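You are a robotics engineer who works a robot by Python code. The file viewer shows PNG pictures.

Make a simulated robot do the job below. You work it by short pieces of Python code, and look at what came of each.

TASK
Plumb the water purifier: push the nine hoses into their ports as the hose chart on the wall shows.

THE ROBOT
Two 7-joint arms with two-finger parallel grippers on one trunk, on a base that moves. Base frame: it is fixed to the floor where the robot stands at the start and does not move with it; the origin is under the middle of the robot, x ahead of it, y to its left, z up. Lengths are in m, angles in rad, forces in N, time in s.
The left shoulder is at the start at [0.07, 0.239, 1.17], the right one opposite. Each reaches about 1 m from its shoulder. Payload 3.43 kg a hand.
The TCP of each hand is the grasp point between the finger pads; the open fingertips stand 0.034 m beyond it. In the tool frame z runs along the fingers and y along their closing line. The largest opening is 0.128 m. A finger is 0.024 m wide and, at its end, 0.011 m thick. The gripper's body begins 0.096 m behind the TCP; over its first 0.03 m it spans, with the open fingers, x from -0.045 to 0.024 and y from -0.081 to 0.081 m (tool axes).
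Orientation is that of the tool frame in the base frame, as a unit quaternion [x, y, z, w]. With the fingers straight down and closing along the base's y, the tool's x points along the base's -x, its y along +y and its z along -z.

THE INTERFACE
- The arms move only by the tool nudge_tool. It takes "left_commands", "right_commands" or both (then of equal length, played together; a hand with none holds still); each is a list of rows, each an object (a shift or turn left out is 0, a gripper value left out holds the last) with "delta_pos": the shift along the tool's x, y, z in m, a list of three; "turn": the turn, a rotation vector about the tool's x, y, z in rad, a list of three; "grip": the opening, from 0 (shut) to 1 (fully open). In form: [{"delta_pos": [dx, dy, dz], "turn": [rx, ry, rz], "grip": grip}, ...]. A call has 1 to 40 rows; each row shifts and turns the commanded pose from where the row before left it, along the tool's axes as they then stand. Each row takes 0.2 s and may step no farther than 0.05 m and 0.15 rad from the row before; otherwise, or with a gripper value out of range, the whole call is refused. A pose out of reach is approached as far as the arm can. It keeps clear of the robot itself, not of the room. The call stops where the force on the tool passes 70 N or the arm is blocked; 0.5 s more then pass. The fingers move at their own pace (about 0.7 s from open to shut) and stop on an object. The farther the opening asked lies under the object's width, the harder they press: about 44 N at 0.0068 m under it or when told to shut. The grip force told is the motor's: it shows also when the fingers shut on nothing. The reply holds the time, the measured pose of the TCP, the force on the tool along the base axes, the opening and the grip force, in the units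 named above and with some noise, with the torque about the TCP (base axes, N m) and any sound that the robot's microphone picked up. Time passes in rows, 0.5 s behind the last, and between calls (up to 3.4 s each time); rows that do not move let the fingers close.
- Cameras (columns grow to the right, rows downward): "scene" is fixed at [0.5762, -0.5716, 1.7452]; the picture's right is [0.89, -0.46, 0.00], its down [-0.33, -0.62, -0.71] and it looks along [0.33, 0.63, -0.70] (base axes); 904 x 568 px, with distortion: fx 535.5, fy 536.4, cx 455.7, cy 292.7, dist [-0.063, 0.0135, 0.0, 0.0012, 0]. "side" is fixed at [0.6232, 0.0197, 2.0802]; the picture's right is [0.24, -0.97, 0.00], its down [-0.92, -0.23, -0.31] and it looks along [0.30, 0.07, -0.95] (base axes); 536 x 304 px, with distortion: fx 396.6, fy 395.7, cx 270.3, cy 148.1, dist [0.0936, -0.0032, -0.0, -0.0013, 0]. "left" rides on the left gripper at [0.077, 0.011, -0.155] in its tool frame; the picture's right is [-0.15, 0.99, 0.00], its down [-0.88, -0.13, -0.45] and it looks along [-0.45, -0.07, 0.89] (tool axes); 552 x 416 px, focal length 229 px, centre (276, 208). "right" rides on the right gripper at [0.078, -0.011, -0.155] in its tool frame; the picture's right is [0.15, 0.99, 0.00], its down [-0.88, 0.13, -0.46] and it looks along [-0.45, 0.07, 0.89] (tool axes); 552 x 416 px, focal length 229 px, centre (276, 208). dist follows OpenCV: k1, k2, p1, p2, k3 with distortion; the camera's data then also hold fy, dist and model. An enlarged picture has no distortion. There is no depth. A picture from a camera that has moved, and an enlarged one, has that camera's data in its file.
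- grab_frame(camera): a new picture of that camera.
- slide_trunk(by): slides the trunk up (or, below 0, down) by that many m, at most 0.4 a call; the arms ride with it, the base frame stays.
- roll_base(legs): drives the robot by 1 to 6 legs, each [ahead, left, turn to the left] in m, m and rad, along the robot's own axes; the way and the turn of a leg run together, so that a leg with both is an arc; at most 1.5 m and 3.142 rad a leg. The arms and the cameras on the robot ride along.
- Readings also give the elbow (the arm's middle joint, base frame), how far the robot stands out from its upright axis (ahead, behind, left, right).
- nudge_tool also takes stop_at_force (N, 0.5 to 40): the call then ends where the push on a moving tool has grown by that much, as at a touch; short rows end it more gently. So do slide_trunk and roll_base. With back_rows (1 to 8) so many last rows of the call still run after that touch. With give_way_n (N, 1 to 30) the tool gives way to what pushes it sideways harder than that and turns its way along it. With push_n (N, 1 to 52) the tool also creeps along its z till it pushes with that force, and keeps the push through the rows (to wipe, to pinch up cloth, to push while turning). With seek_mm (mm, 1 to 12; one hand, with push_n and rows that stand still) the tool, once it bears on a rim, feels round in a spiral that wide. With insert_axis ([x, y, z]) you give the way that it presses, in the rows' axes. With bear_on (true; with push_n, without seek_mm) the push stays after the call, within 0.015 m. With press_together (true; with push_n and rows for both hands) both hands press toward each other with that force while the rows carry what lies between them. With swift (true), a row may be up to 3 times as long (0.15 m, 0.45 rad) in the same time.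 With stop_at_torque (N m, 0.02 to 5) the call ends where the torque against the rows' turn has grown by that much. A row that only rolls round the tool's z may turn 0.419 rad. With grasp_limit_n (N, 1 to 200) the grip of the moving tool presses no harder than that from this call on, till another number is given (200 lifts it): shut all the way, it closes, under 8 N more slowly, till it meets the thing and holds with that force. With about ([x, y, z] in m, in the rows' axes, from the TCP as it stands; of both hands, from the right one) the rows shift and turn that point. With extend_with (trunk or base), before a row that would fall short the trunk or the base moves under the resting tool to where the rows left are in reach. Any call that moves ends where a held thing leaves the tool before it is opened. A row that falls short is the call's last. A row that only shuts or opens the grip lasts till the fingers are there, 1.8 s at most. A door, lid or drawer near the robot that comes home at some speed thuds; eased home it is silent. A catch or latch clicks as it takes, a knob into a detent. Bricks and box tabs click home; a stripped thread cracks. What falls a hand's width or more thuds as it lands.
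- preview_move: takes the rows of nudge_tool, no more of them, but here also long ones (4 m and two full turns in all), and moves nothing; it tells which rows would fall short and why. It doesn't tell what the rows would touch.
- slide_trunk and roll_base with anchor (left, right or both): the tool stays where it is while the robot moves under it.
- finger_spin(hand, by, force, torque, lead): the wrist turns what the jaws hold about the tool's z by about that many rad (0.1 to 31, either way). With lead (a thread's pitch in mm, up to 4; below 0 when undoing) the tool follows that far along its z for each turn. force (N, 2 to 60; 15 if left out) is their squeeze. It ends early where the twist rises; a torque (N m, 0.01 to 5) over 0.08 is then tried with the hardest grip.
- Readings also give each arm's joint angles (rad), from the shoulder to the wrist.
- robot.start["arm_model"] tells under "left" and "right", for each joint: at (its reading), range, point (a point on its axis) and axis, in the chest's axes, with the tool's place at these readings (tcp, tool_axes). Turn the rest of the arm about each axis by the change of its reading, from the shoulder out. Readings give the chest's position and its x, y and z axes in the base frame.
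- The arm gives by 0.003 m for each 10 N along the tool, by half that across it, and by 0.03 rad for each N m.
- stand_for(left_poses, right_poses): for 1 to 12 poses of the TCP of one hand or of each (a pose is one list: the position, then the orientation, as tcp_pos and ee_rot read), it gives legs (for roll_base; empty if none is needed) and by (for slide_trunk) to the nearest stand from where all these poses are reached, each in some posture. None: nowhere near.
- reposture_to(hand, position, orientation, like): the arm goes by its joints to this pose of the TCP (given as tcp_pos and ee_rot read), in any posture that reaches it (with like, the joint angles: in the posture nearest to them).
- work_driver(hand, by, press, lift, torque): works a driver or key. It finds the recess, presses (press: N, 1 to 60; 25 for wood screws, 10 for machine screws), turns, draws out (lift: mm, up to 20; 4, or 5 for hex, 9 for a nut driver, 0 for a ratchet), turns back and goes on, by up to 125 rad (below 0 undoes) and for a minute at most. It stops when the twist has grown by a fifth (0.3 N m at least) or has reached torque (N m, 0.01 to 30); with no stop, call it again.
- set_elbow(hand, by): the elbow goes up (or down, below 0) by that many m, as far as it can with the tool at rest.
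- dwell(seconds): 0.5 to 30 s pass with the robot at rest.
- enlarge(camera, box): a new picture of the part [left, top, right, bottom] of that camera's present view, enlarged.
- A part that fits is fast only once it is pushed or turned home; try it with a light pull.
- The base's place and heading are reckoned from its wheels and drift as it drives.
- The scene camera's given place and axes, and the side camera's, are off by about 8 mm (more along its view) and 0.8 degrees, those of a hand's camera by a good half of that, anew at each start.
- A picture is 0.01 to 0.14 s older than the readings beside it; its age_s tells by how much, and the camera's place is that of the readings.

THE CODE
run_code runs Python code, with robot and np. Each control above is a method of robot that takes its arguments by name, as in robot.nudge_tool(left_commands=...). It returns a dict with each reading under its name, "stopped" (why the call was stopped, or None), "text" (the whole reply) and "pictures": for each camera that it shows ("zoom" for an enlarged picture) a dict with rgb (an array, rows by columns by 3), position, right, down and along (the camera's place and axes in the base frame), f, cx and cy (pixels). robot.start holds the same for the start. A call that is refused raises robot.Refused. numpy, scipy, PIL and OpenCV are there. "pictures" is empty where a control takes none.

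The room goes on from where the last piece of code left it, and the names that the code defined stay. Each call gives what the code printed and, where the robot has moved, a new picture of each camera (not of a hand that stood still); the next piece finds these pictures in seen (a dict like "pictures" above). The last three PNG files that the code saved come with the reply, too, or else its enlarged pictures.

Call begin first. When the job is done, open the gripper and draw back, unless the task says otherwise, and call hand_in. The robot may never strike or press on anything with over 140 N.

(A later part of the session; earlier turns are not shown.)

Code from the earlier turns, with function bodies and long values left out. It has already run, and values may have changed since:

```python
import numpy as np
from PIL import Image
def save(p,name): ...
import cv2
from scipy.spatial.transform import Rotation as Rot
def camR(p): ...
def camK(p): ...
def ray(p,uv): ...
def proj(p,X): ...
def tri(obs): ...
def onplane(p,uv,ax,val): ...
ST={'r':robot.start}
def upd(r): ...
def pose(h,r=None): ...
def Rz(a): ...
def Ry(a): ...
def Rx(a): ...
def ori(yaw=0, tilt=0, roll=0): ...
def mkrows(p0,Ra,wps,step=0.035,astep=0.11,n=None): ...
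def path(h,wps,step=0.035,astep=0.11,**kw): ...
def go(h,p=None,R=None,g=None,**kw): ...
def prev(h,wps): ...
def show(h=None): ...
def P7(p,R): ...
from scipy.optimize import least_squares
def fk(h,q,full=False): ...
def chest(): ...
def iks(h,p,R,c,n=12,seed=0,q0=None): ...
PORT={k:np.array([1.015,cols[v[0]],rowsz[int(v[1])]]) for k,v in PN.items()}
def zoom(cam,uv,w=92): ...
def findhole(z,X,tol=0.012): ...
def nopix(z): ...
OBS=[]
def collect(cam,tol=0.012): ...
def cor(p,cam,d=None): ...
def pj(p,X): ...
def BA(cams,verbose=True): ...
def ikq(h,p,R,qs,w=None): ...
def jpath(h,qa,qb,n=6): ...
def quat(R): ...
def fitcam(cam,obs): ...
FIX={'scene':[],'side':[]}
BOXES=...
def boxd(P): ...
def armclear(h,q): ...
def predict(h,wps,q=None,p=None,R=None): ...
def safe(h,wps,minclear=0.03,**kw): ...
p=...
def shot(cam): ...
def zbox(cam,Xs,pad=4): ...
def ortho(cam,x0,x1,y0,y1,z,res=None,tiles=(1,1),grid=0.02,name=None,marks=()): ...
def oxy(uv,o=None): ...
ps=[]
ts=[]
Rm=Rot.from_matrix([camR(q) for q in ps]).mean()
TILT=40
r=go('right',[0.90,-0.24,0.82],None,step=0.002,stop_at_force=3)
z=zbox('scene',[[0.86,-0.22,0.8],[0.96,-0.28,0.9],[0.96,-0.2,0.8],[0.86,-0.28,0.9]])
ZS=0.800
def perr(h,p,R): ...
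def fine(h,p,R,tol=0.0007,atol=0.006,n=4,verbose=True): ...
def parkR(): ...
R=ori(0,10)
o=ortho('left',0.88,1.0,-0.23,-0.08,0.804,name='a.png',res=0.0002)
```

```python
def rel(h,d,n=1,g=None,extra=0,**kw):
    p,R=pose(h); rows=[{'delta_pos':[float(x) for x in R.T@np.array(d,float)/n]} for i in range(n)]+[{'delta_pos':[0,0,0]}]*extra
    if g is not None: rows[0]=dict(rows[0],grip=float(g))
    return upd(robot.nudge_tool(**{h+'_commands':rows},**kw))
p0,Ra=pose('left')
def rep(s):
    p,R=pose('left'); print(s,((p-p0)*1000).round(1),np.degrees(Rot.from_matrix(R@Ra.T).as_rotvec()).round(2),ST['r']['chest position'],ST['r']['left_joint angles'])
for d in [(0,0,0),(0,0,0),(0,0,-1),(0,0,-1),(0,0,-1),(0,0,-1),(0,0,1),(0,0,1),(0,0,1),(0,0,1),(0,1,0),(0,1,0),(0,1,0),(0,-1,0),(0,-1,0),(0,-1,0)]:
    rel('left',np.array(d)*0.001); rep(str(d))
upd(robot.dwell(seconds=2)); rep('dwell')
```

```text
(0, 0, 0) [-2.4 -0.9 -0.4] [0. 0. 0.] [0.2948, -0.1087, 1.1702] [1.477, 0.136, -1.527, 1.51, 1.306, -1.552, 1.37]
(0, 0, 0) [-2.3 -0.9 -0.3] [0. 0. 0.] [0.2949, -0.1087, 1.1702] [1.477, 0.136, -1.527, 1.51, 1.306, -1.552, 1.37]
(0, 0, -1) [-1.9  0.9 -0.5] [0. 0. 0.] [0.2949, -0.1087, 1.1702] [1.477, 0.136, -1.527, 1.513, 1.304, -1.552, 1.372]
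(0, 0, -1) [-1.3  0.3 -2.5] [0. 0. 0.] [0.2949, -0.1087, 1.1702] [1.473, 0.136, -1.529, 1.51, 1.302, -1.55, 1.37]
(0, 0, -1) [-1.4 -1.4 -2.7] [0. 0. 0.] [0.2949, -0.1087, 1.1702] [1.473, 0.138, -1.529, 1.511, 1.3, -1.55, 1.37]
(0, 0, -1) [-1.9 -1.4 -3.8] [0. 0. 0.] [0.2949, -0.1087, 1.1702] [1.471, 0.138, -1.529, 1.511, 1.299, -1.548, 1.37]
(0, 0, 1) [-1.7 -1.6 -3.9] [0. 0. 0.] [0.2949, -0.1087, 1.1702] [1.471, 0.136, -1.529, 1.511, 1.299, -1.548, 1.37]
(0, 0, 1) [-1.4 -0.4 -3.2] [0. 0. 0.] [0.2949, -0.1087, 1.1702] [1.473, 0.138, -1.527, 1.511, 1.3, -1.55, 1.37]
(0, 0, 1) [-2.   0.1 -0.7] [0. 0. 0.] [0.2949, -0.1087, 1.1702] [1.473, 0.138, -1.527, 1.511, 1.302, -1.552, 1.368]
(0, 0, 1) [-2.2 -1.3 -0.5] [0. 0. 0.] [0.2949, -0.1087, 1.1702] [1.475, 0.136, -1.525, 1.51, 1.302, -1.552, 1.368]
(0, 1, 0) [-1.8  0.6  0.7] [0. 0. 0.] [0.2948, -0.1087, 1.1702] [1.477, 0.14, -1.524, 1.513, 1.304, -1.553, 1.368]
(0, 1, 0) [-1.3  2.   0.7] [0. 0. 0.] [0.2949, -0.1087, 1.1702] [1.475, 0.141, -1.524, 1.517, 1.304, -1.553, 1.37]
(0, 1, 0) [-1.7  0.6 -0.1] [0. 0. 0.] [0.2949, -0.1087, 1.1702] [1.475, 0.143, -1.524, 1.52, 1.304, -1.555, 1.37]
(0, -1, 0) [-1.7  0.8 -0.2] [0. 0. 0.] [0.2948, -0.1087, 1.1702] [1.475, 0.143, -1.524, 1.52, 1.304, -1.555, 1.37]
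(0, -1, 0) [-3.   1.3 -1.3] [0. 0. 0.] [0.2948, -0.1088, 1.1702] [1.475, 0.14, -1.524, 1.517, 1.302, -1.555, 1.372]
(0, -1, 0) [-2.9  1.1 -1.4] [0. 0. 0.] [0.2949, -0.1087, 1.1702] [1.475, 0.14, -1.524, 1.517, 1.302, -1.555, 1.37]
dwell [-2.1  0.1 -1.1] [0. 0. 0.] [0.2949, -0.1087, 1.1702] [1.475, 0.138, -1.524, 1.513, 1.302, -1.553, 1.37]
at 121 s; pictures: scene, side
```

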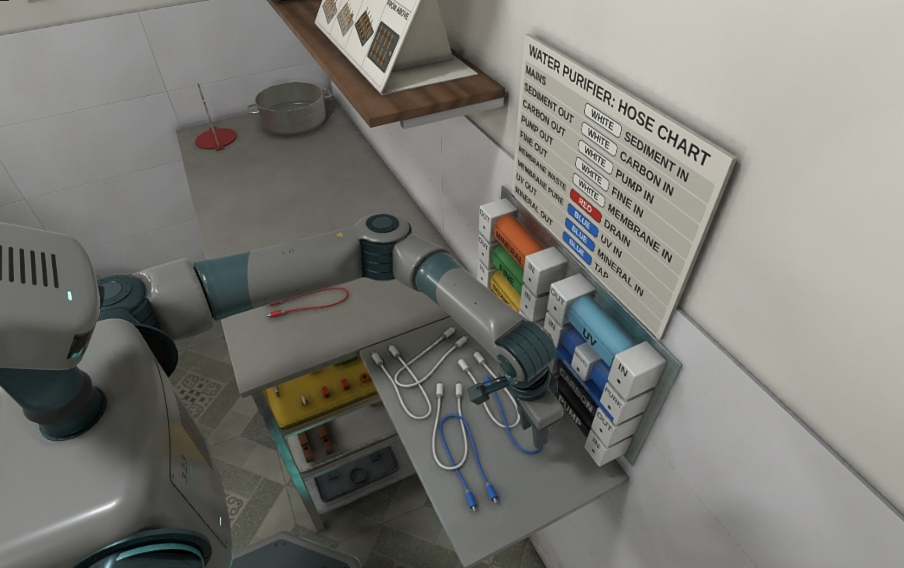

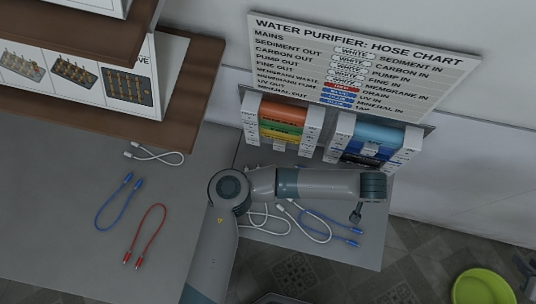

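```python
def settle(t=0.6): return upd(robot.dwell(seconds=t))
CORN=np.array([0.012,0,0.034])
R=ori(0,10)
tgt=np.array([0.939,-0.172,ZS])-R@CORN
go('left',tgt+[0,0,0.012],R); settle()
r=rel('left',[0,0,-0.016],n=16,stop_at_force=2.5); settle(); show('left'); print(tgt)
r=rel('left',[0,0,0.0008]); 
r=rel('left',[0,0,0],g=0,extra=3,grasp_limit_n=15); show('left')
r=rel('left',[-0.02,0,0.05],n=5); show('left')
```

```text
STOPPED: stopped in row 16 (left hand): the force on the tool changed by as much as was asked; the commanded pose now lies on the row's line, as far along as the tool got
left p [ 0.9455 -0.1729  0.8356] z [ 0.1753  0.002  -0.9845] y [-0.0002  1.      0.002 ] F [-0.8, 0.0, 0.8] w 0.0319 gf 0.0 elb [0.7842, 0.1464, 1.0947] q [1.401, 0.105, -1.585, 1.41, 1.236, -1.466, 1.325]
[ 0.9449 -0.172   0.8356]
left p [ 0.9442 -0.1722  0.8361] z [ 0.1812  0.0038 -0.9834] y [0.0016 1.     0.0042] F [-0.2, 0.2, 0.5] w 0.0039 gf 15.1 elb [0.7804, 0.1449, 1.097] q [1.401, 0.106, -1.585, 1.421, 1.229, -1.47, 1.333]
left p [ 0.9252 -0.1719  0.8846] z [ 0.1812  0.004  -0.9834] y [-0.0004  1.      0.004 ] F [-0.6, 0.4, -0.6] w 0.0039 gf 15.3 elb [0.7862, 0.157, 1.1207] q [1.456, 0.127, -1.538, 1.524, 1.274, -1.55, 1.393]
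at 132 s; pictures: scene, left, side
```

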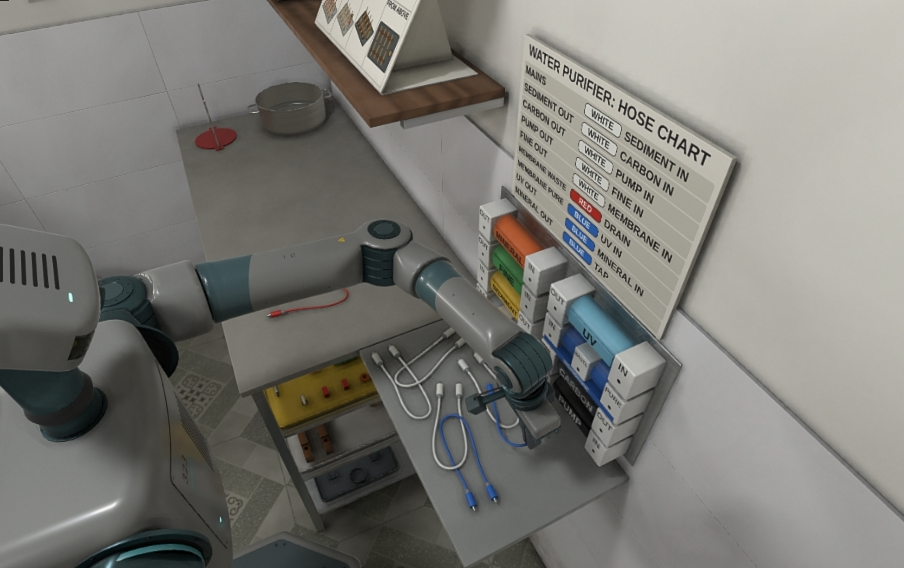

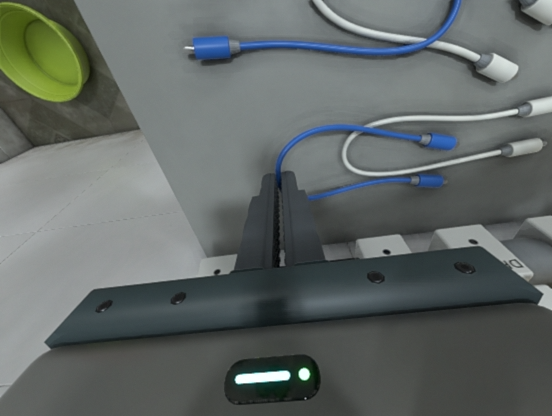

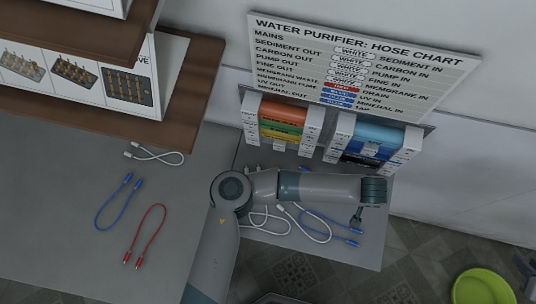

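```python
safe('left',[([0.91,-0.13,0.97],ori(0,20)),([0.90,-0.08,1.07],ori(0,35))],step=0.02); settle(1); show('left')
p=pose('left')[0]
z=zbox('scene',[p+[-0.15,0.1,0.05],p+[0.1,-0.1,-0.28],p+[-0.1,-0.1,-0.28],p+[0.1,0.15,0]]); save(z,'a.png')
```

```text
NOT MOVED: clearance (np.float64(-0.018), 'upper', 'upper arm/elbow') [ 1.7047  0.3766 -1.457   2.0311  1.1421 -1.6981  1.6017]
Traceback (most recent call last):
  File "code28", line 1, in <module>
    safe('left',[([0.91,-0.13,0.97],ori(0,20)),([0.90,-0.08,1.07],ori(0,35))],step=0.02); settle(1); show('left')
    ~~~~^^^^^^^^^^^^^^^^^^^^^^^^^^^^^^^^^^^^^^^^^^^^^^^^^^^^^^^^^^^^^^^^^^^^^^^^^^^^^^^^
  File "code20", line 32, in safe
    print('NOT MOVED: clearance',worst,q); raise RuntimeError('clear')
                                           ^^^^^^^^^^^^^^^^^^^^^^^^^^^
RuntimeError: clear
at 132 s; pictures: scene, side
```

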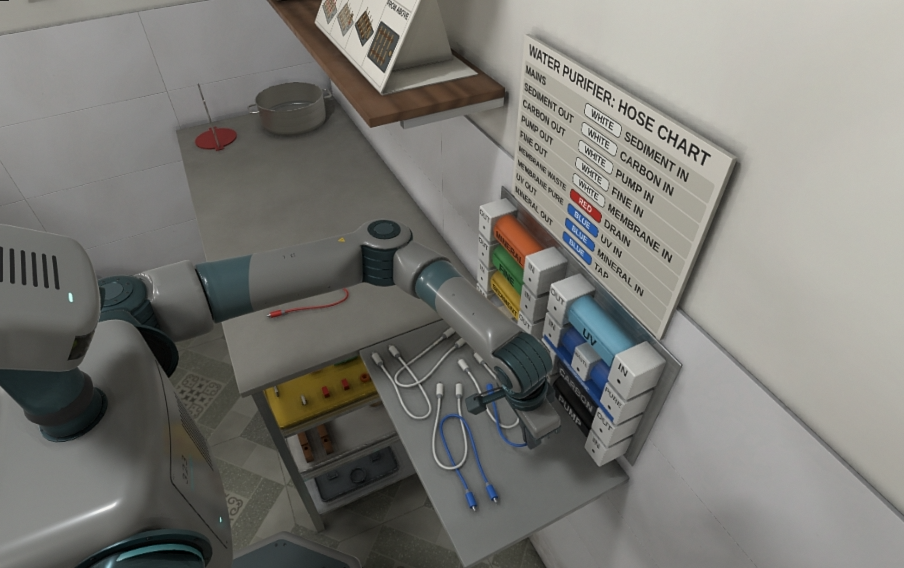

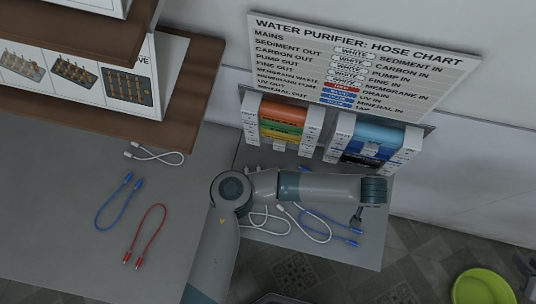

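```python
BOXES['upper']=([0.803,0.21,1.312],[1.1,2,2.2]); BOXES['bracket']=([0.855,0.21,1.28],[1.1,2,1.4])
upd(robot.set_elbow(hand='left',by=-0.07)); show('left')
safe('left',[([0.91,-0.13,0.97],ori(0,22)),([0.90,-0.08,1.07],ori(0,40))],step=0.02); settle(1); show('left')
p=pose('left')[0]
z=zbox('scene',[p+[-0.15,0.1,0.05],p+[0.1,-0.1,-0.28],p+[-0.1,-0.1,-0.28],p+[0.1,0.15,0]]); save(z,'a.png')
```

```text
left p [ 0.9256 -0.1721  0.8845] z [ 0.1753 -0.0004 -0.9845] y [0.004  1.     0.0004] F [-0.4, 0.2, -0.3] w 0.0039 gf 15.2 elb [0.7748, 0.1425, 1.0558] q [1.286, 0.101, -1.295, 1.518, 1.089, -1.745, 1.306]
clearance now (np.float64(0.024), 'upper', 'upper arm/elbow') predicted (np.float64(0.079), 'bracket', 'forearm')
left p [ 0.9002 -0.0801  1.0726] z [ 0.6397 -0.0026 -0.7686] y [ 0.0026  1.     -0.0012] F [0.1, 0.3, -0.4] w 0.0039 gf 15.0 elb [0.7681, 0.2574, 1.2188] q [1.679, 0.37, -1.442, 2.093, 1.044, -1.745, 1.637]
at 137 s; pictures: scene, left, side, a.png
```

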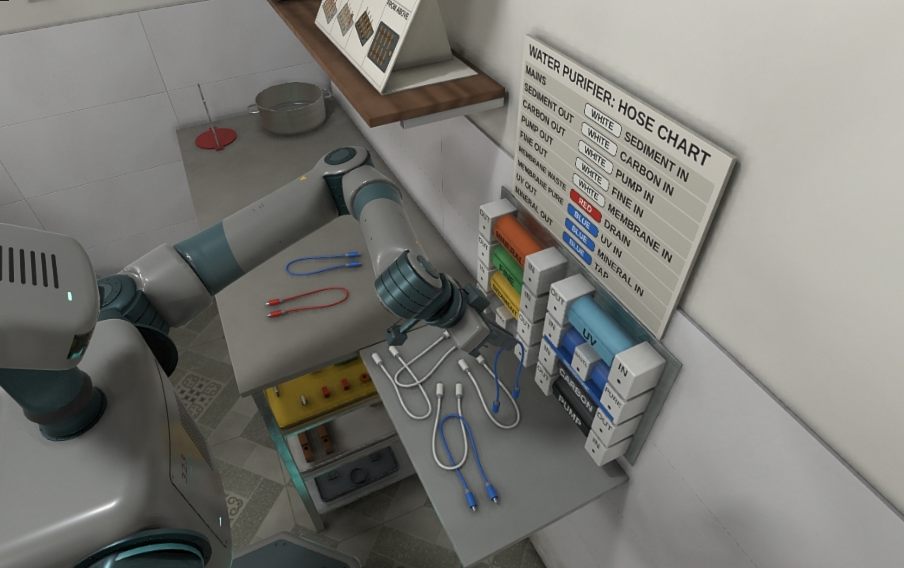

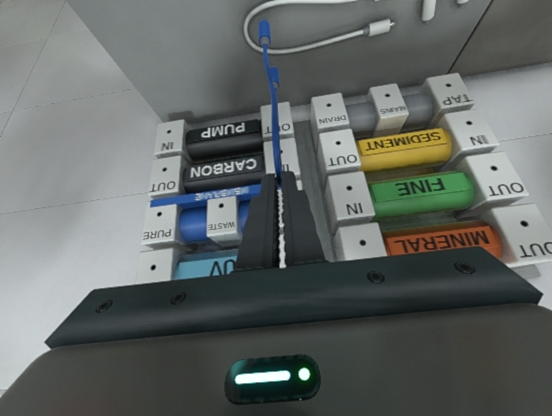

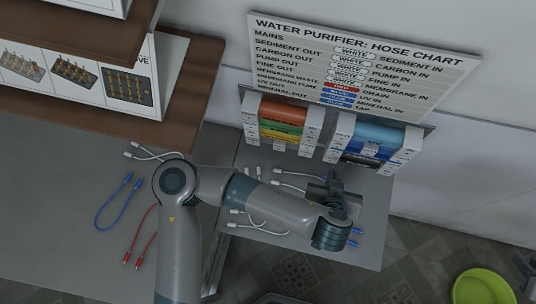

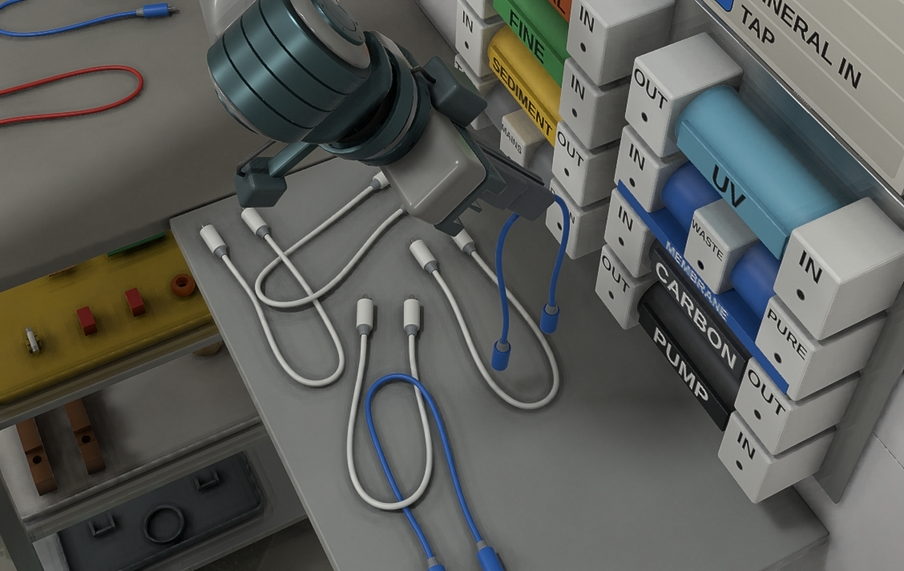

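```python
r=upd(robot.roll_base(legs=[[-0.07,0.03,0]])); print(r['robot x, y, heading']); settle(1); show()
OBS_old=list(OBS); OBS.clear()
collect('left',0.016)
save(robot.grab_frame(camera='left')['pictures']['left'],'a.png')
```

```text
[0.2167, -0.0743, 0.0]
left p [ 0.8277 -0.0485  1.0717] z [ 0.6426 -0.0044 -0.7662] y [ 0.0032  1.     -0.0031] F [0.3, -1.0, -1.2] w 0.0039 gf 14.4 elb [0.6951, 0.2917, 1.2166] q [1.679, 0.372, -1.443, 2.098, 1.037, -1.745, 1.642]
right p [ 0.7484 -0.5722  0.9999] z [ 0.5041 -0.0014 -0.8637] y [-0.0014  1.     -0.0025] F [-0.9, -0.4, 0.5] w 0.0285 gf 0.0 elb [0.3349, -0.7424, 1.1834] q [2.183, 1.531, -2.089, 2.169, -1.829, 1.211, -2.457]
left 0 [('MIN_OUT', np.float64(8.3), np.float64(7.7)), ('UV_IN', np.float64(4.9), np.float64(6.9)), ('FINE_OUT', np.float64(8.9), np.float64(7.2)), ('FINE_IN', np.float64(6.8), np.float64(6.4)), ('WASTE', np.float64(5.7), np.float64(6.4)), ('PURE', np.float64(5.6), np.float64(6.6)), ('SED_IN', np.float64(9.5), np.float64(6.9)), ('SED_OUT', np.float64(7.6), np.float64(6.2)), ('CARB_OUT', np.float64(6.3), np.float64(6.4)), ('TAP', np.float64(10.1), np.float64(6.8)), ('MAINS', np.float64(9.0), np.float64(6.5)), ('DRAIN', np.float64(8.2), np.float64(6.1)), ('PUMP_OUT', np.float64(7.8), np.float64(6.1)), ('PUMP_IN', np.float64(7.0), np.float64(6.4))]
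at 144 s; pictures: scene, right, left, side, a.png
```

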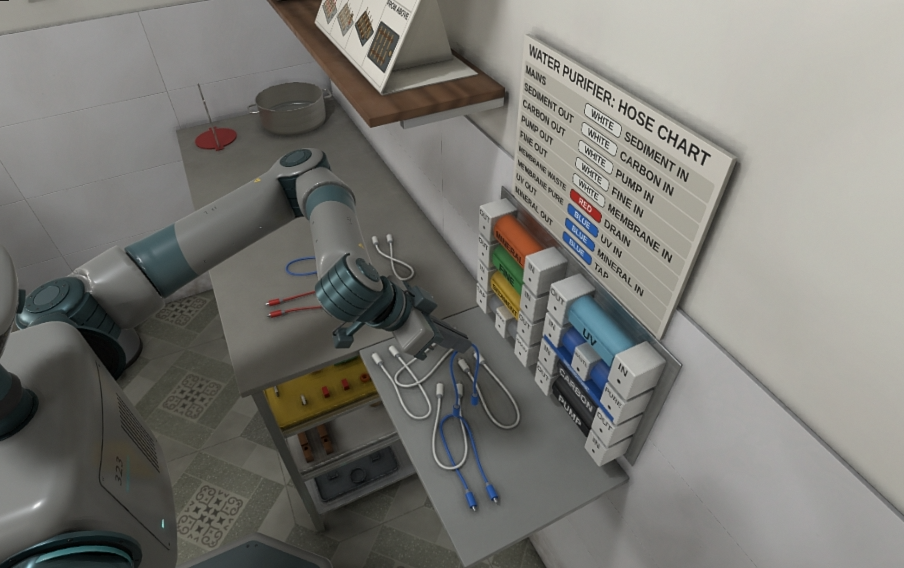

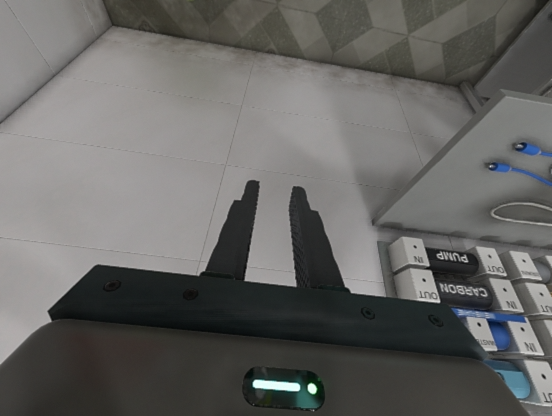

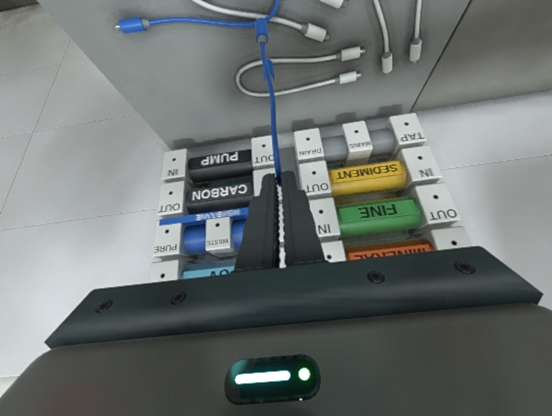

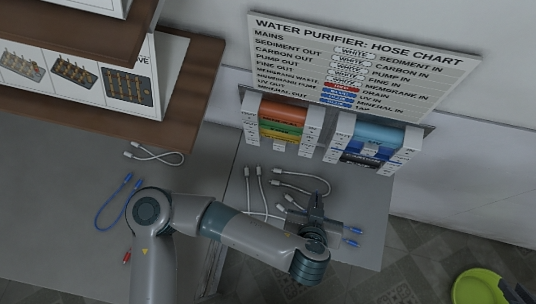

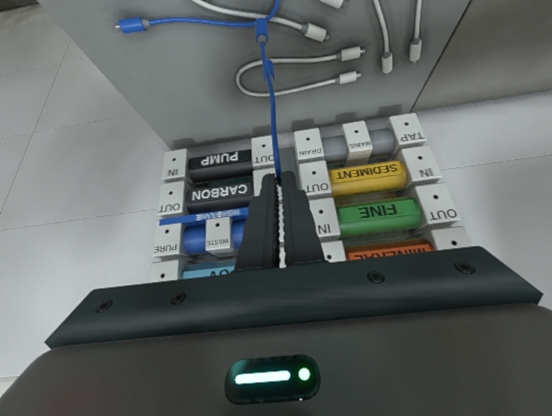

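```python
safe('left',[([0.78,0.12,1.07],ori(-40,40)),([0.76,0.31,1.06],ori(-90,35))],step=0.025); settle(1); show('left')
collect
p=pose('left')[0]
z=zbox('scene',[p+[-0.15,0.1,0.05],p+[0.1,-0.1,-0.28],p+[-0.1,-0.1,-0.28],p+[0.1,0.15,0]]); save(z,'a.png')
```

```text
NOT MOVED: clearance (np.float64(0.018), 'upper', 'wrist') [ 1.4666  1.2474 -1.2128  1.7028  2.1175 -1.5405 -1.0563]
Traceback (most recent call last):
  File "code31", line 1, in <module>
    safe('left',[([0.78,0.12,1.07],ori(-40,40)),([0.76,0.31,1.06],ori(-90,35))],step=0.025); settle(1); show('left')
    ~~~~^^^^^^^^^^^^^^^^^^^^^^^^^^^^^^^^^^^^^^^^^^^^^^^^^^^^^^^^^^^^^^^^^^^^^^^^^^^^^^^^^^^
  File "code20", line 32, in safe
    print('NOT MOVED: clearance',worst,q); raise RuntimeError('clear')
                                           ^^^^^^^^^^^^^^^^^^^^^^^^^^^
RuntimeError: clear
at 144 s; pictures: scene, side
```

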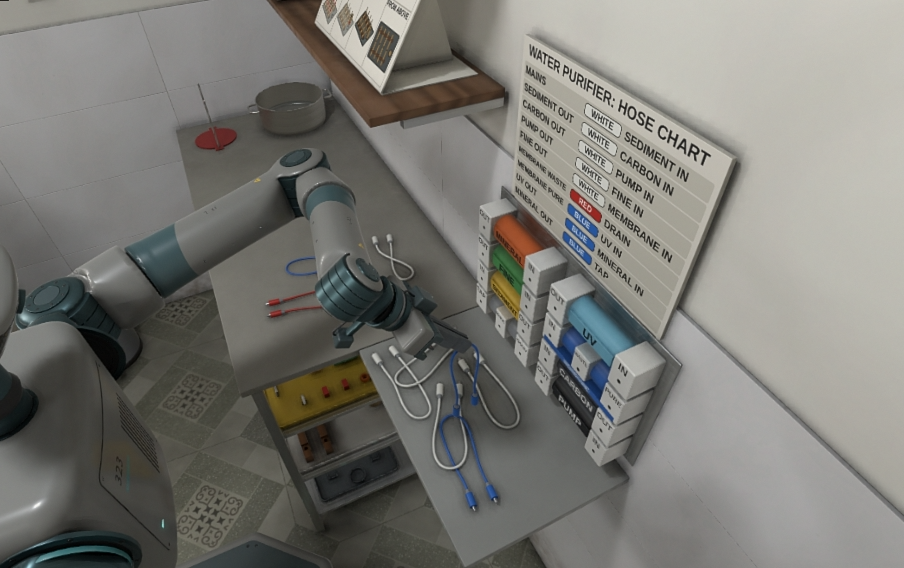

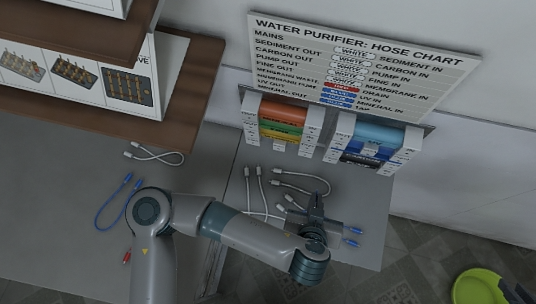

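```python
safe('left',[([0.77,0.12,1.07],ori(-40,40)),([0.735,0.25,1.06],ori(-80,40)),([0.745,0.33,1.035],ori(-90,40))],step=0.025); settle(1); show('left')
p=pose('left')[0]
z=zbox('scene',[p+[-0.15,0.1,0.05],p+[0.1,-0.1,-0.28],p+[-0.1,-0.1,-0.28],p+[0.1,0.15,0]]); save(z,'a.png')
```

```text
clearance now (np.float64(0.059), 'upper', 'wrist') predicted (np.float64(0.057), 'upper', 'wrist')
left p [0.7439 0.3292 1.0346] z [-0.0005 -0.6451 -0.7641] y [ 1.     -0.0013  0.0005] F [0.0, -0.8, -0.8] w 0.0039 gf 15.3 elb [0.4221, 0.5728, 1.1581] q [1.401, 1.326, -1.239, 1.71, 2.201, -1.466, -1.176]
at 150 s; pictures: scene, left, side, a.png
```

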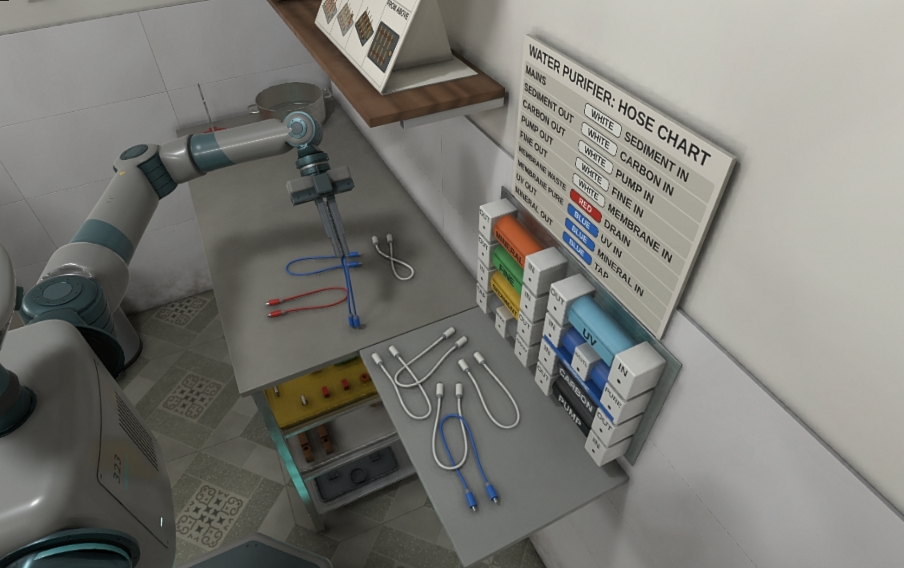

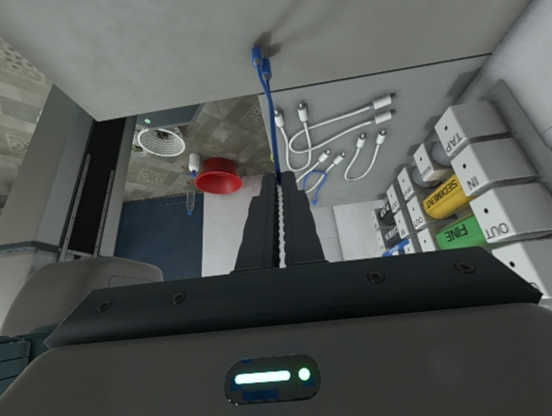

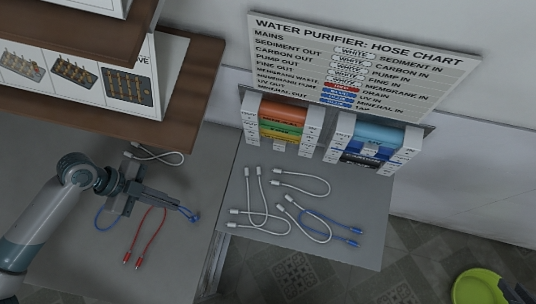

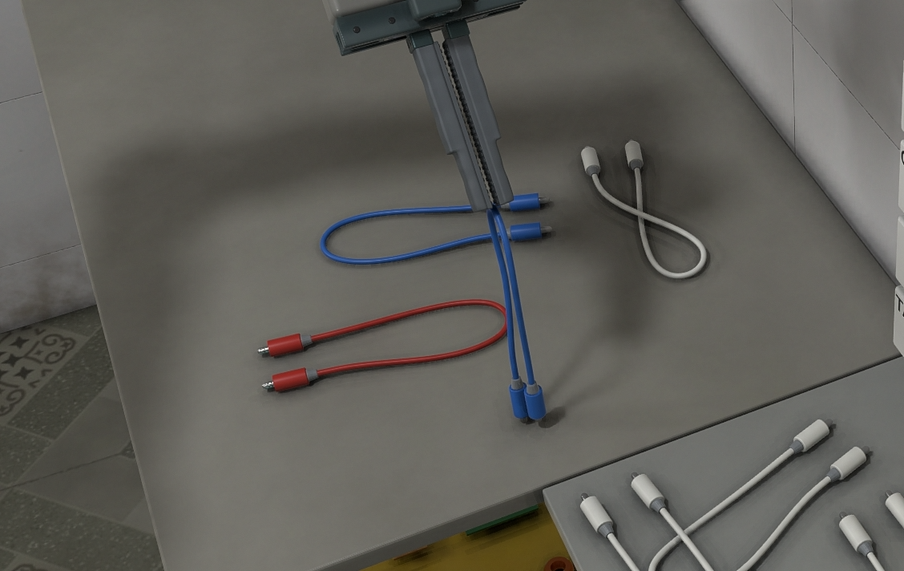

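```python
def tcp_for(corner,R): return np.array(corner,float)-R@CORN
wps=[(tcp_for([0.72,0.325,0.97],ori(-90,25)),ori(-90,25)),(tcp_for([0.65,0.325,0.90],ori(-90,15)),ori(-90,15)),(tcp_for([0.565,0.325,0.818],ori(-90,12)),ori(-90,12))]
safe('left',wps,step=0.015); settle(); show('left')
r=rel('left',[0,0,-0.025],n=20,stop_at_force=2.5); settle(); show('left')
p,R=pose('left'); print('corner',p+R@CORN)
rel('left',[0,0,0.002]); rel('left',[0,0,0],g=0.15,extra=2)
rel('left',[0,0,0.12],n=6); settle()
o=ortho('scene',0.5,1.0,0.22,0.70,0.808,name='a.png',grid=0.04)
```

```text
left p [0.5659 0.3213 0.852 ] z [ 0.0018 -0.2039 -0.979 ] y [1.     0.0044 0.001 ] F [1.3, -0.4, -0.3] w 0.0039 gf 15.1 elb [0.3234, 0.5894, 1.1627] q [1.136, 1.566, -1.442, 2.384, 1.487, -1.211, -0.768]
STOPPED: stopped in row 15 (left hand): the force on the tool changed by as much as was asked; the commanded pose now lies on the row's line, as far along as the tool got
left p [0.566  0.3219 0.8379] z [ 0.0018 -0.2039 -0.979 ] y [1.     0.0044 0.001 ] F [0.4, 0.6, 1.9] w 0.0039 gf 14.9 elb [0.3242, 0.5928, 1.1573] q [1.107, 1.553, -1.459, 2.37, 1.45, -1.182, -0.764]
corner [0.566  0.3267 0.8022]
at 164 s; pictures: scene, left, side, a.png
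```

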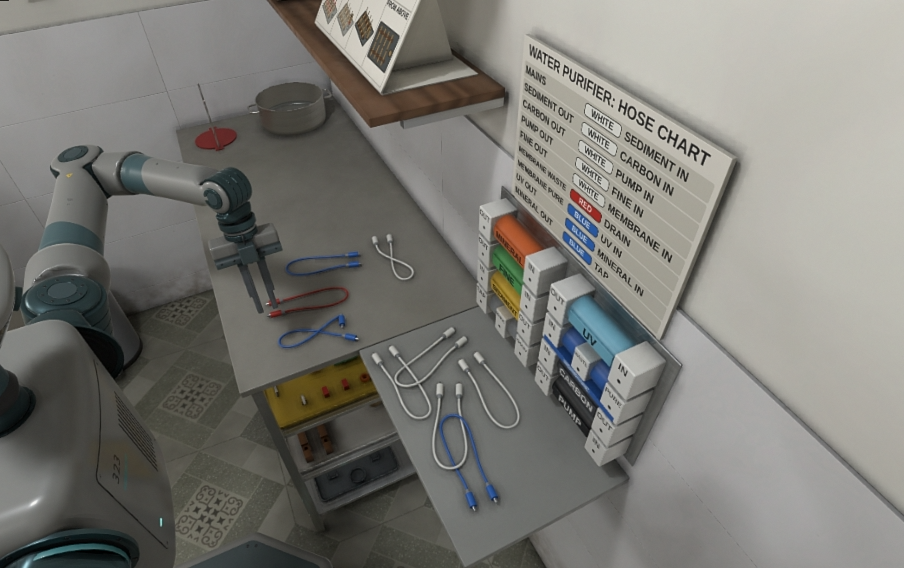

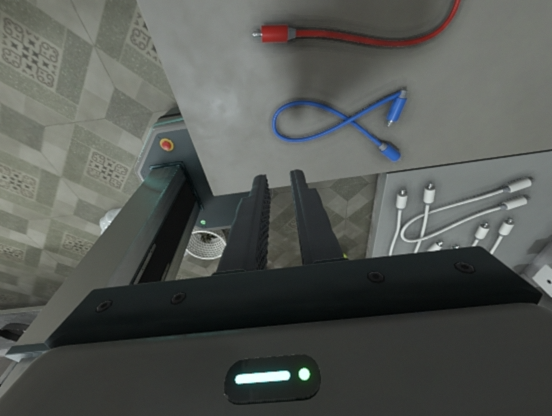

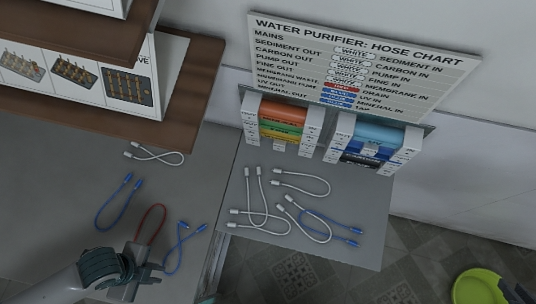

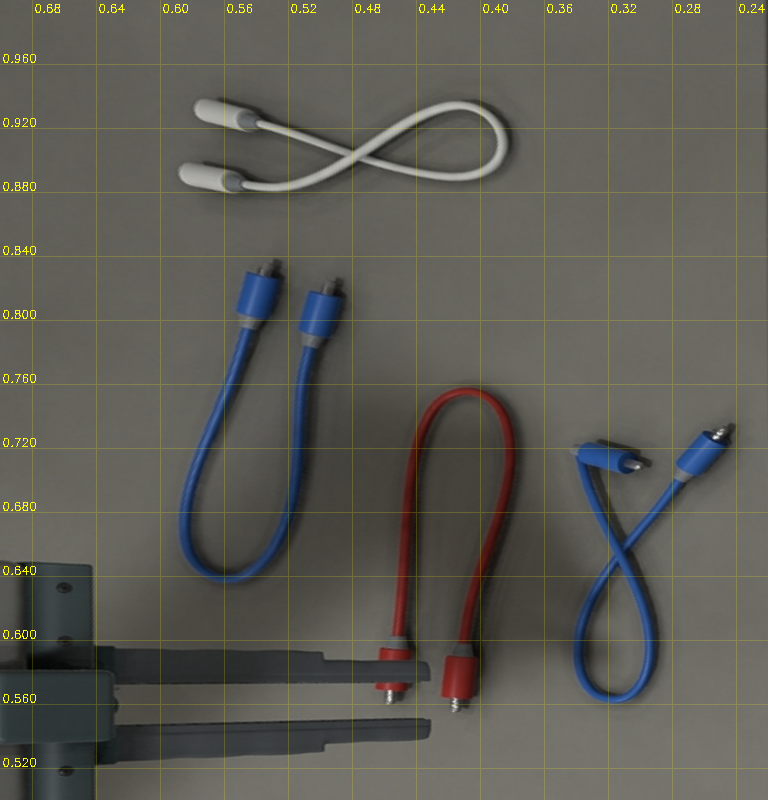

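```python
c=np.array([0.70,0.31,0.815])
save(zbox('left',[c+[-0.06,-0.06,-0.02],c+[0.06,0.06,0.03],c+[0.06,-0.06,0],c+[-0.06,0.06,0]]),'a.png')
save(zbox('scene',[c+[-0.06,-0.06,-0.02],c+[0.06,0.06,0.03],c+[0.06,-0.06,0],c+[-0.06,0.06,0]]),'b.png')
```

```text
at 164 s; pictures: a.png, b.png
```

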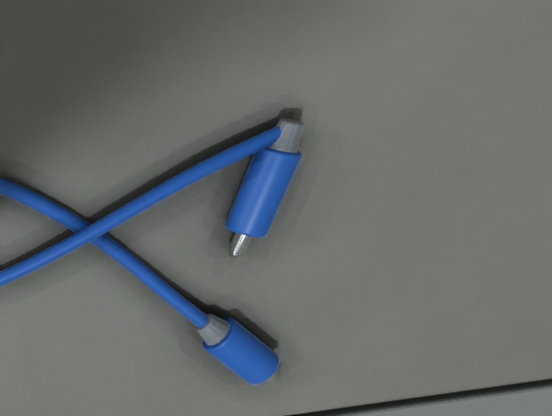

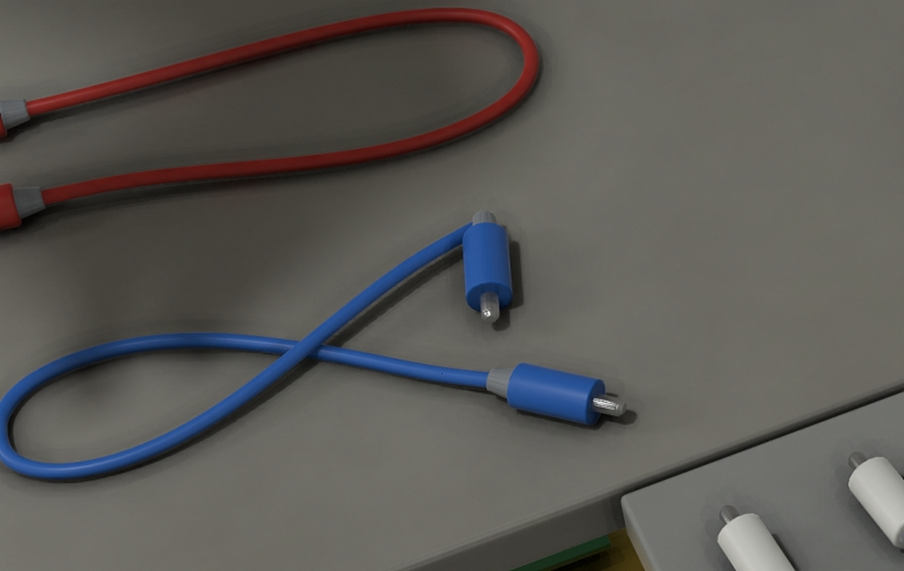

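```python
safe('left',[([0.62,0.42,1.0],ori(-30,15))])
safe('right',[([0.85,-0.40,1.03],ori(0,35),1.0),([0.90,-0.18,1.0],ori(0,45))]); settle(); collect('right',0.014)
for p,R in [([0.90,0.05,1.0],ori(0,45)),([0.88,-0.05,1.1],ori(20,55)),([0.89,-0.1,1.08],ori(-10,55))]:
    safe('right',[(p,R)]); settle(); collect('right',0.014)
PORT0={k:v.copy() for k,v in PORT.items()}
def refit():
    c0=np.mean(list(PORT0.values()),0)
    def T(x,X): return Rz(x[3])@(X-c0)+c0+x[:3]
    def f(x):
        res=[]
        for cam,vid,k,z,uv in OBS:
            u,d=pj(cor(z,cam),T(x,PORT0[k])); res+=list((u[0]-uv)*d[0]/z['f']*1000)
        return np.array(res)
    s=least_squares(f,np.zeros(4),loss='soft_l1',x_scale=[.001,.001,.001,.1]); res=s.fun.reshape(-1,2)
    for v in sorted(set(o[1] for o in OBS)):
        m=np.array([o[1]==v for o in OBS]); print(v,m.sum(),res[m].mean(0).round(2),res[m].std(0).round(2))
    for k in PORT: PORT[k]=T(s.x,PORT0[k])
    print(s.x); return s.x
x=refit(); YAW0=0.35+x[3]
for cam in ('scene','side'): fitcam(cam,[(o[0],o[1],PORT[o[3]]) for o in FIX[cam]])
print(PORT['PUMP_IN'],PORT['MIN_OUT'],YAW0)
safe('right',[([0.86,0.0,1.03],ori(0,14))]); settle()
o=ortho('right',0.70,1.02,-0.28,0.24,0.808,res=0.0005,tiles=(2,2),name='a.png',grid=0.04)
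```

```text
right 1 [('FINE_OUT', np.float64(6.7), np.float64(7.0)), ('MEM_IN', np.float64(3.6), np.float64(6.5)), ('WASTE', np.float64(3.0), np.float64(6.3)), ('PURE', np.float64(2.7), np.float64(6.8)), ('SED_IN', np.float64(6.9), np.float64(6.9)), ('SED_OUT', np.float64(5.1), np.float64(6.4)), ('CARB_OUT', np.float64(3.6), np.float64(6.3)), ('TAP', np.float64(7.3), np.float64(6.6)), ('MAINS', np.float64(6.4), np.float64(6.5)), ('DRAIN', np.float64(5.6), np.float64(6.3)), ('PUMP_OUT', np.float64(5.0), np.float64(6.1)), ('PUMP_IN', np.float64(4.4), np.float64(6.4))]
right 2 [('FINE_IN', np.float64(3.5), np.float64(6.5)), ('WASTE', np.float64(2.6), np.float64(7.2)), ('SED_OUT', np.float64(4.3), np.float64(6.4)), ('CARB_IN', np.float64(3.7), np.float64(6.7)), ('CARB_OUT', np.float64(3.7), np.float64(7.2)), ('TAP', np.float64(6.8), np.float64(6.2)), ('MAINS', np.float64(5.9), np.float64(6.2)), ('DRAIN', np.float64(5.0), np.float64(6.3)), ('PUMP_OUT', np.float64(4.5), np.float64(6.4)), ('PUMP_IN', np.float64(4.3), np.float64(7.1))]
right 3 [('MIN_IN', np.float64(5.4), np.float64(6.0)), ('UV_OUT', np.float64(5.3), np.float64(6.6)), ('UV_IN', np.float64(6.2), np.float64(8.6)), ('FINE_OUT', np.float64(6.9), np.float64(5.8)), ('FINE_IN', np.float64(6.2), np.float64(6.1)), ('MEM_IN', np.float64(6.1), np.float64(6.5)), ('WASTE', np.float64(6.4), np.float64(7.3)), ('PURE', np.float64(7.1), np.float64(8.5)), ('SED_IN', np.float64(7.6), np.float64(5.9)), ('SED_OUT', np.float64(7.0), np.float64(6.4)), ('CARB_IN', np.float64(7.0), np.float64(6.7)), ('CARB_OUT', np.float64(7.9), np.float64(8.5)), ('TAP', np.float64(8.3), np.float64(6.0)), ('MAINS', np.float64(7.9), np.float64(6.3)), ('DRAIN', np.float64(7.7), np.float64(6.3)), ('PUMP_OUT', np.float64(7.8), np.float64(7.0))]
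right 4 [('MIN_OUT', np.float64(9.3), np.float64(7.0)), ('UV_OUT', np.float64(5.6), np.float64(6.4)), ('FINE_OUT', np.float64(9.8), np.float64(6.9)), ('FINE_IN', np.float64(7.3), np.float64(6.5)), ('MEM_IN', np.float64(6.4), np.float64(6.3)), ('WASTE', np.float64(5.8), np.float64(6.2)), ('PURE', np.float64(5.4), np.float64(6.2)), ('SED_IN', np.float64(10.5), np.float64(6.8)), ('SED_OUT', np.float64(8.1), np.float64(6.3)), ('CARB_IN', np.float64(7.3), np.float64(6.3)), ('CARB_OUT', np.float64(6.2), np.float64(6.1)), ('TAP', np.float64(11.3), np.float64(6.9)), ('MAINS', np.float64(10.0), np.float64(6.6)), ('DRAIN', np.float64(8.9), np.float64(6.4)), ('PUMP_OUT', np.float64(8.1), np.float64(6.3)), ('PUMP_IN', np.float64(6.9), np.float64(6.1))]
0 14 [-0.25  0.27] [0.18 0.25]
1 12 [-1.26  0.84] [0.27 0.28]
2 10 [0.89 1.04] [0.57 0.16]
3 16 [ 0.15 -0.44] [0.24 0.13]
4 16 [ 0.47 -0.71] [0.45 0.19]
[-0.001   0.0004  0.0005 -0.0985]
scene [-0.0029 -0.0039  0.0028  0.0006 -0.0157 -0.0143] rms mm 0.07 18
side [ 0.0069  0.0136  0.0145  0.0174 -0.0058 -0.0072] rms mm 1.07 18
[ 1.0082 -0.2482  0.8773] [1.0064 0.1724 1.0873] 0.25150776348304205
at 179 s; pictures: scene, right, left, side, a.png
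```

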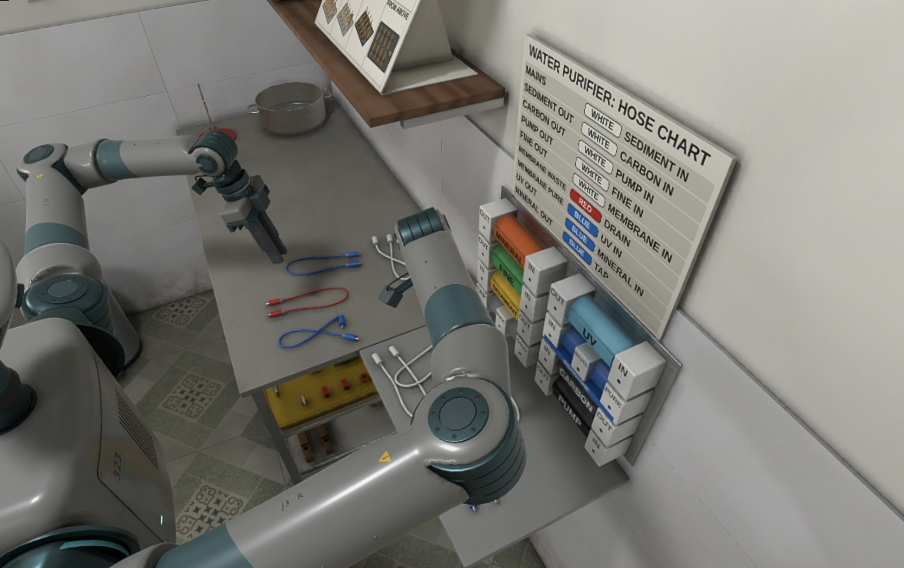

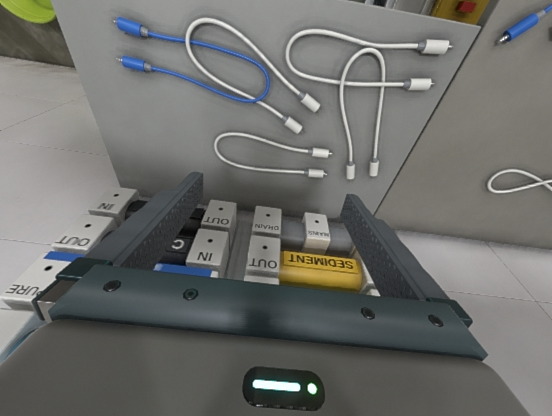

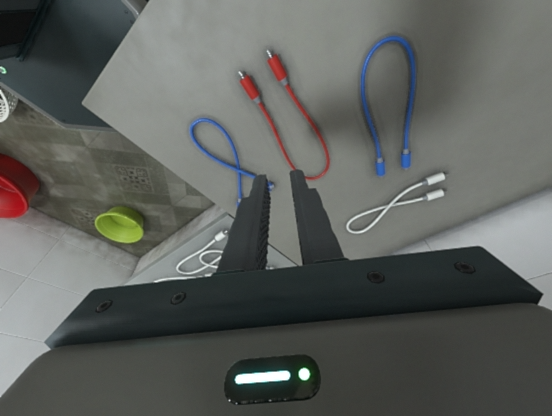

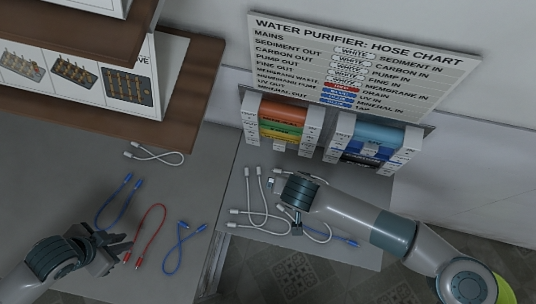

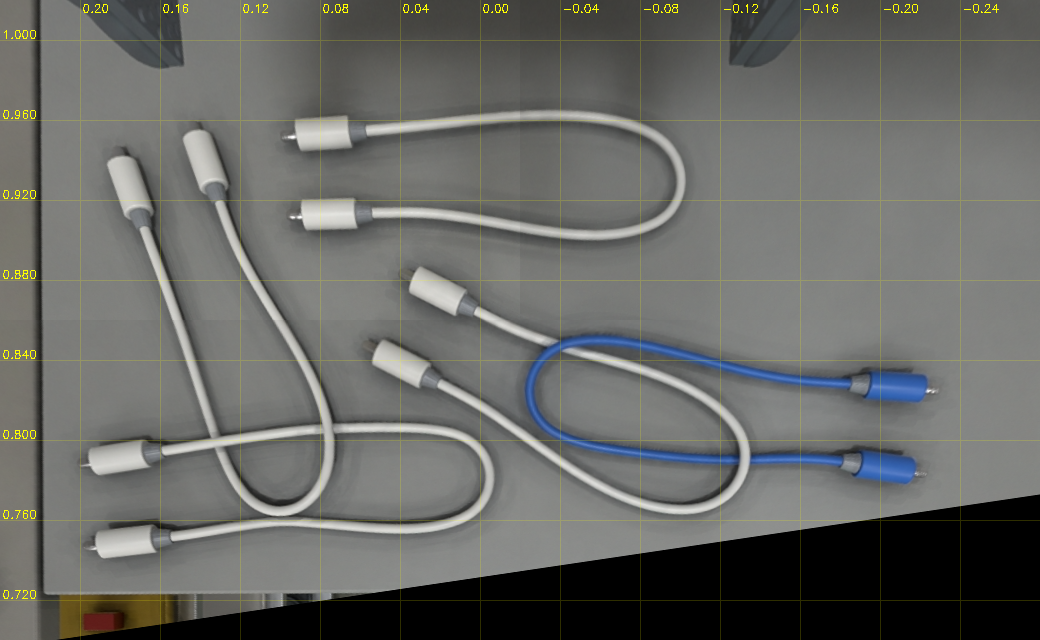

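```python
safe('right',[([0.92,0.085,0.89],ori(0,30),0.6)]); settle()
DIM=dict(r=0.008,L=0.026,Lc=0.008,r1=0.0052,r2=0.003,Ls=0.009,rs=0.0028)
def uvec(yaw,pitch=0): return np.array([np.cos(np.radians(yaw))*np.cos(np.radians(pitch)),np.sin(np.radians(yaw))*np.cos(np.radians(pitch)),np.sin(np.radians(pitch))])
def circ(C,u,r,n=48):
    a=np.cross(u,[0,0,1.]); 
    if np.linalg.norm(a)<1e-3: a=np.array([1.,0,0])
    a/=np.linalg.norm(a); b=np.cross(u,a); t=np.linspace(0,2*np.pi,n,endpoint=False)
    return C+r*(np.outer(np.cos(t),a)+np.outer(np.sin(t),b))
def hull(z,F,u,D=None):
    D=D or DIM
    P=np.r_[circ(F,u,D['r']),circ(F-u*D['L'],u,D['r'])]; uv=pj(z,P)[0]
    return uv[cv2.convexHull(uv.astype(np.float32),returnPoints=False)[:,0]]
def drawplug(z,F,u,im=None,col=(255,0,255),sc=1):
    im=np.asarray(z['rgb']).astype(np.uint8).copy() if im is None else im; D=DIM
    def pl(uv): cv2.polylines(im,[np.round(((uv+0.5)*sc-0.5)*16).astype(np.int32)],True,col,1,cv2.LINE_AA,4)
    pl(hull(z,F,u)); pl(pj(z,circ(F-u*(D['L']+D['Lc']),u,D['r2']))[0]); pl(pj(z,circ(F+u*(D['Ls']-D['rs']),u,D['rs']))[0]); pl(pj(z,circ(F+u*D['Ls'],u,0.0003))[0])
    return im
def feat(z,colr):
    I=np.asarray(z['rgb']).astype(np.float32)
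    if colr=='w': return I.mean(2)
    if colr=='b': return (I[...,2]-I[...,0])/(I.sum(2)+40)*400
    return (I[...,0]-I[...,1])/(I.sum(2)+40)*400
from scipy.ndimage import map_coordinates
from scipy.optimize import minimize
def edgescore(z,G,F,u,off,D=None,cap=40):
    h=hull(z,F,u,D); h2=np.r_[h,h[:1]]; seg=np.linalg.norm(np.diff(h2,axis=0),axis=1); cs=np.r_[0,np.cumsum(seg)]
    t=np.linspace(0,cs[-1],120,endpoint=False); P=np.c_[np.interp(t,cs,h2[:,0]),np.interp(t,cs,h2[:,1])]
    T=np.roll(P,-1,0)-np.roll(P,1,0); N=np.c_[T[:,1],-T[:,0]]; N/=np.linalg.norm(N,axis=1)[:,None]+1e-9
    if ((P-P.mean(0))*N).sum()<0: N=-N
    a=map_coordinates(G,(P-N*off).T[::-1],order=1,mode='nearest'); b=map_coordinates(G,(P+N*off).T[::-1],order=1,mode='nearest')
    return np.tanh((a-b)/cap).mean()
def fitplug(z,c,yaw,colr,zc=None,span=0.006,yspan=15,dims=False):
    # c: middle of the body (x,y); lying flat
    zc=ZS+DIM['r'] if zc is None else zc; G0=feat(z,colr); s=z['f']/((np.array([c[0],c[1],zc])-z['position'])@z['along'])
    def mk(x):
        D=dict(DIM)
        if len(x)>3: D['r']+=x[3]/1000; D['L']+=x[4]/1000
        u=uvec(yaw+x[2]*3); C=np.array([c[0]+x[0]/1000,c[1]+x[1]/1000,zc+D['r']-DIM['r']]); return C+u*D['L']/2,u,D
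    G=cv2.GaussianBlur(G0,(0,0),max(1,0.0007*s)); g=np.arange(-span*1000,span*1000+.1,1.5)
    best=max(((edgescore(z,G,*mk([a,b,k/3])[:2],0.0013*s),a,b,k/3) for a in g for b in g for k in np.arange(-yspan,yspan+.1,7.5)))
    x=np.array(best[1:],float)
    if dims: x=np.r_[x,0,0]
    for sg,off in ((0.0005,0.001),(0.0002,0.0005)):
        G=cv2.GaussianBlur(G0,(0,0),max(0.7,sg*s))
        def f(x):
            F,u,D=mk(x); return -edgescore(z,G,F,u,max(1.2,off*s),D)
        o_=minimize(f,x,method='Nelder-Mead',options=dict(initial_simplex=np.r_[[x],x+np.eye(len(x))*0.7],xatol=0.02,fatol=1e-4)); x=o_.x
    F,u,D=mk(x)
    if dims: print(D)
    return F,yaw+x[2]*3,-o_.fun
def zat(cam,C,half=0.03):
    C=np.array(C,float); pp=shot(cam); uv=proj(pp,C)[0]; s=pp['f']/((C-pp['position'])@pp['along'])
    H,W=pp['rgb'].shape[:2]
    w=max(W/6,2*half*s*W/H)
    return cor(zoom(cam,uv,int(np.ceil(w))),cam)
z=zat('right',[0.913,0.075,0.808],0.025)
F,yw,scv=fitplug(z,[0.913,0.075],90,'w',dims=True); print(F,yw,scv)
Image.fromarray(drawplug(z,F,uvec(yw),cv2.resize(np.asarray(z['rgb']).astype(np.uint8),None,fx=2,fy=2,interpolation=cv2.INTER_CUBIC),sc=2)).save('a.png')
o=ortho('right',0.895,0.93,0.045,0.105,0.808,res=0.00007,name='b.png',grid=0.005)
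```

```text
{'r': np.float64(0.00693888038778806), 'L': np.float64(0.02561708533192321), 'Lc': 0.008, 'r1': 0.0052, 'r2': 0.003, 'Ls': 0.009, 'rs': 0.0028}
[0.9132 0.0875 0.8069] 91.38195218035716 0.9323016405105591
at 182 s; pictures: scene, right, side, a.png, b.png
```

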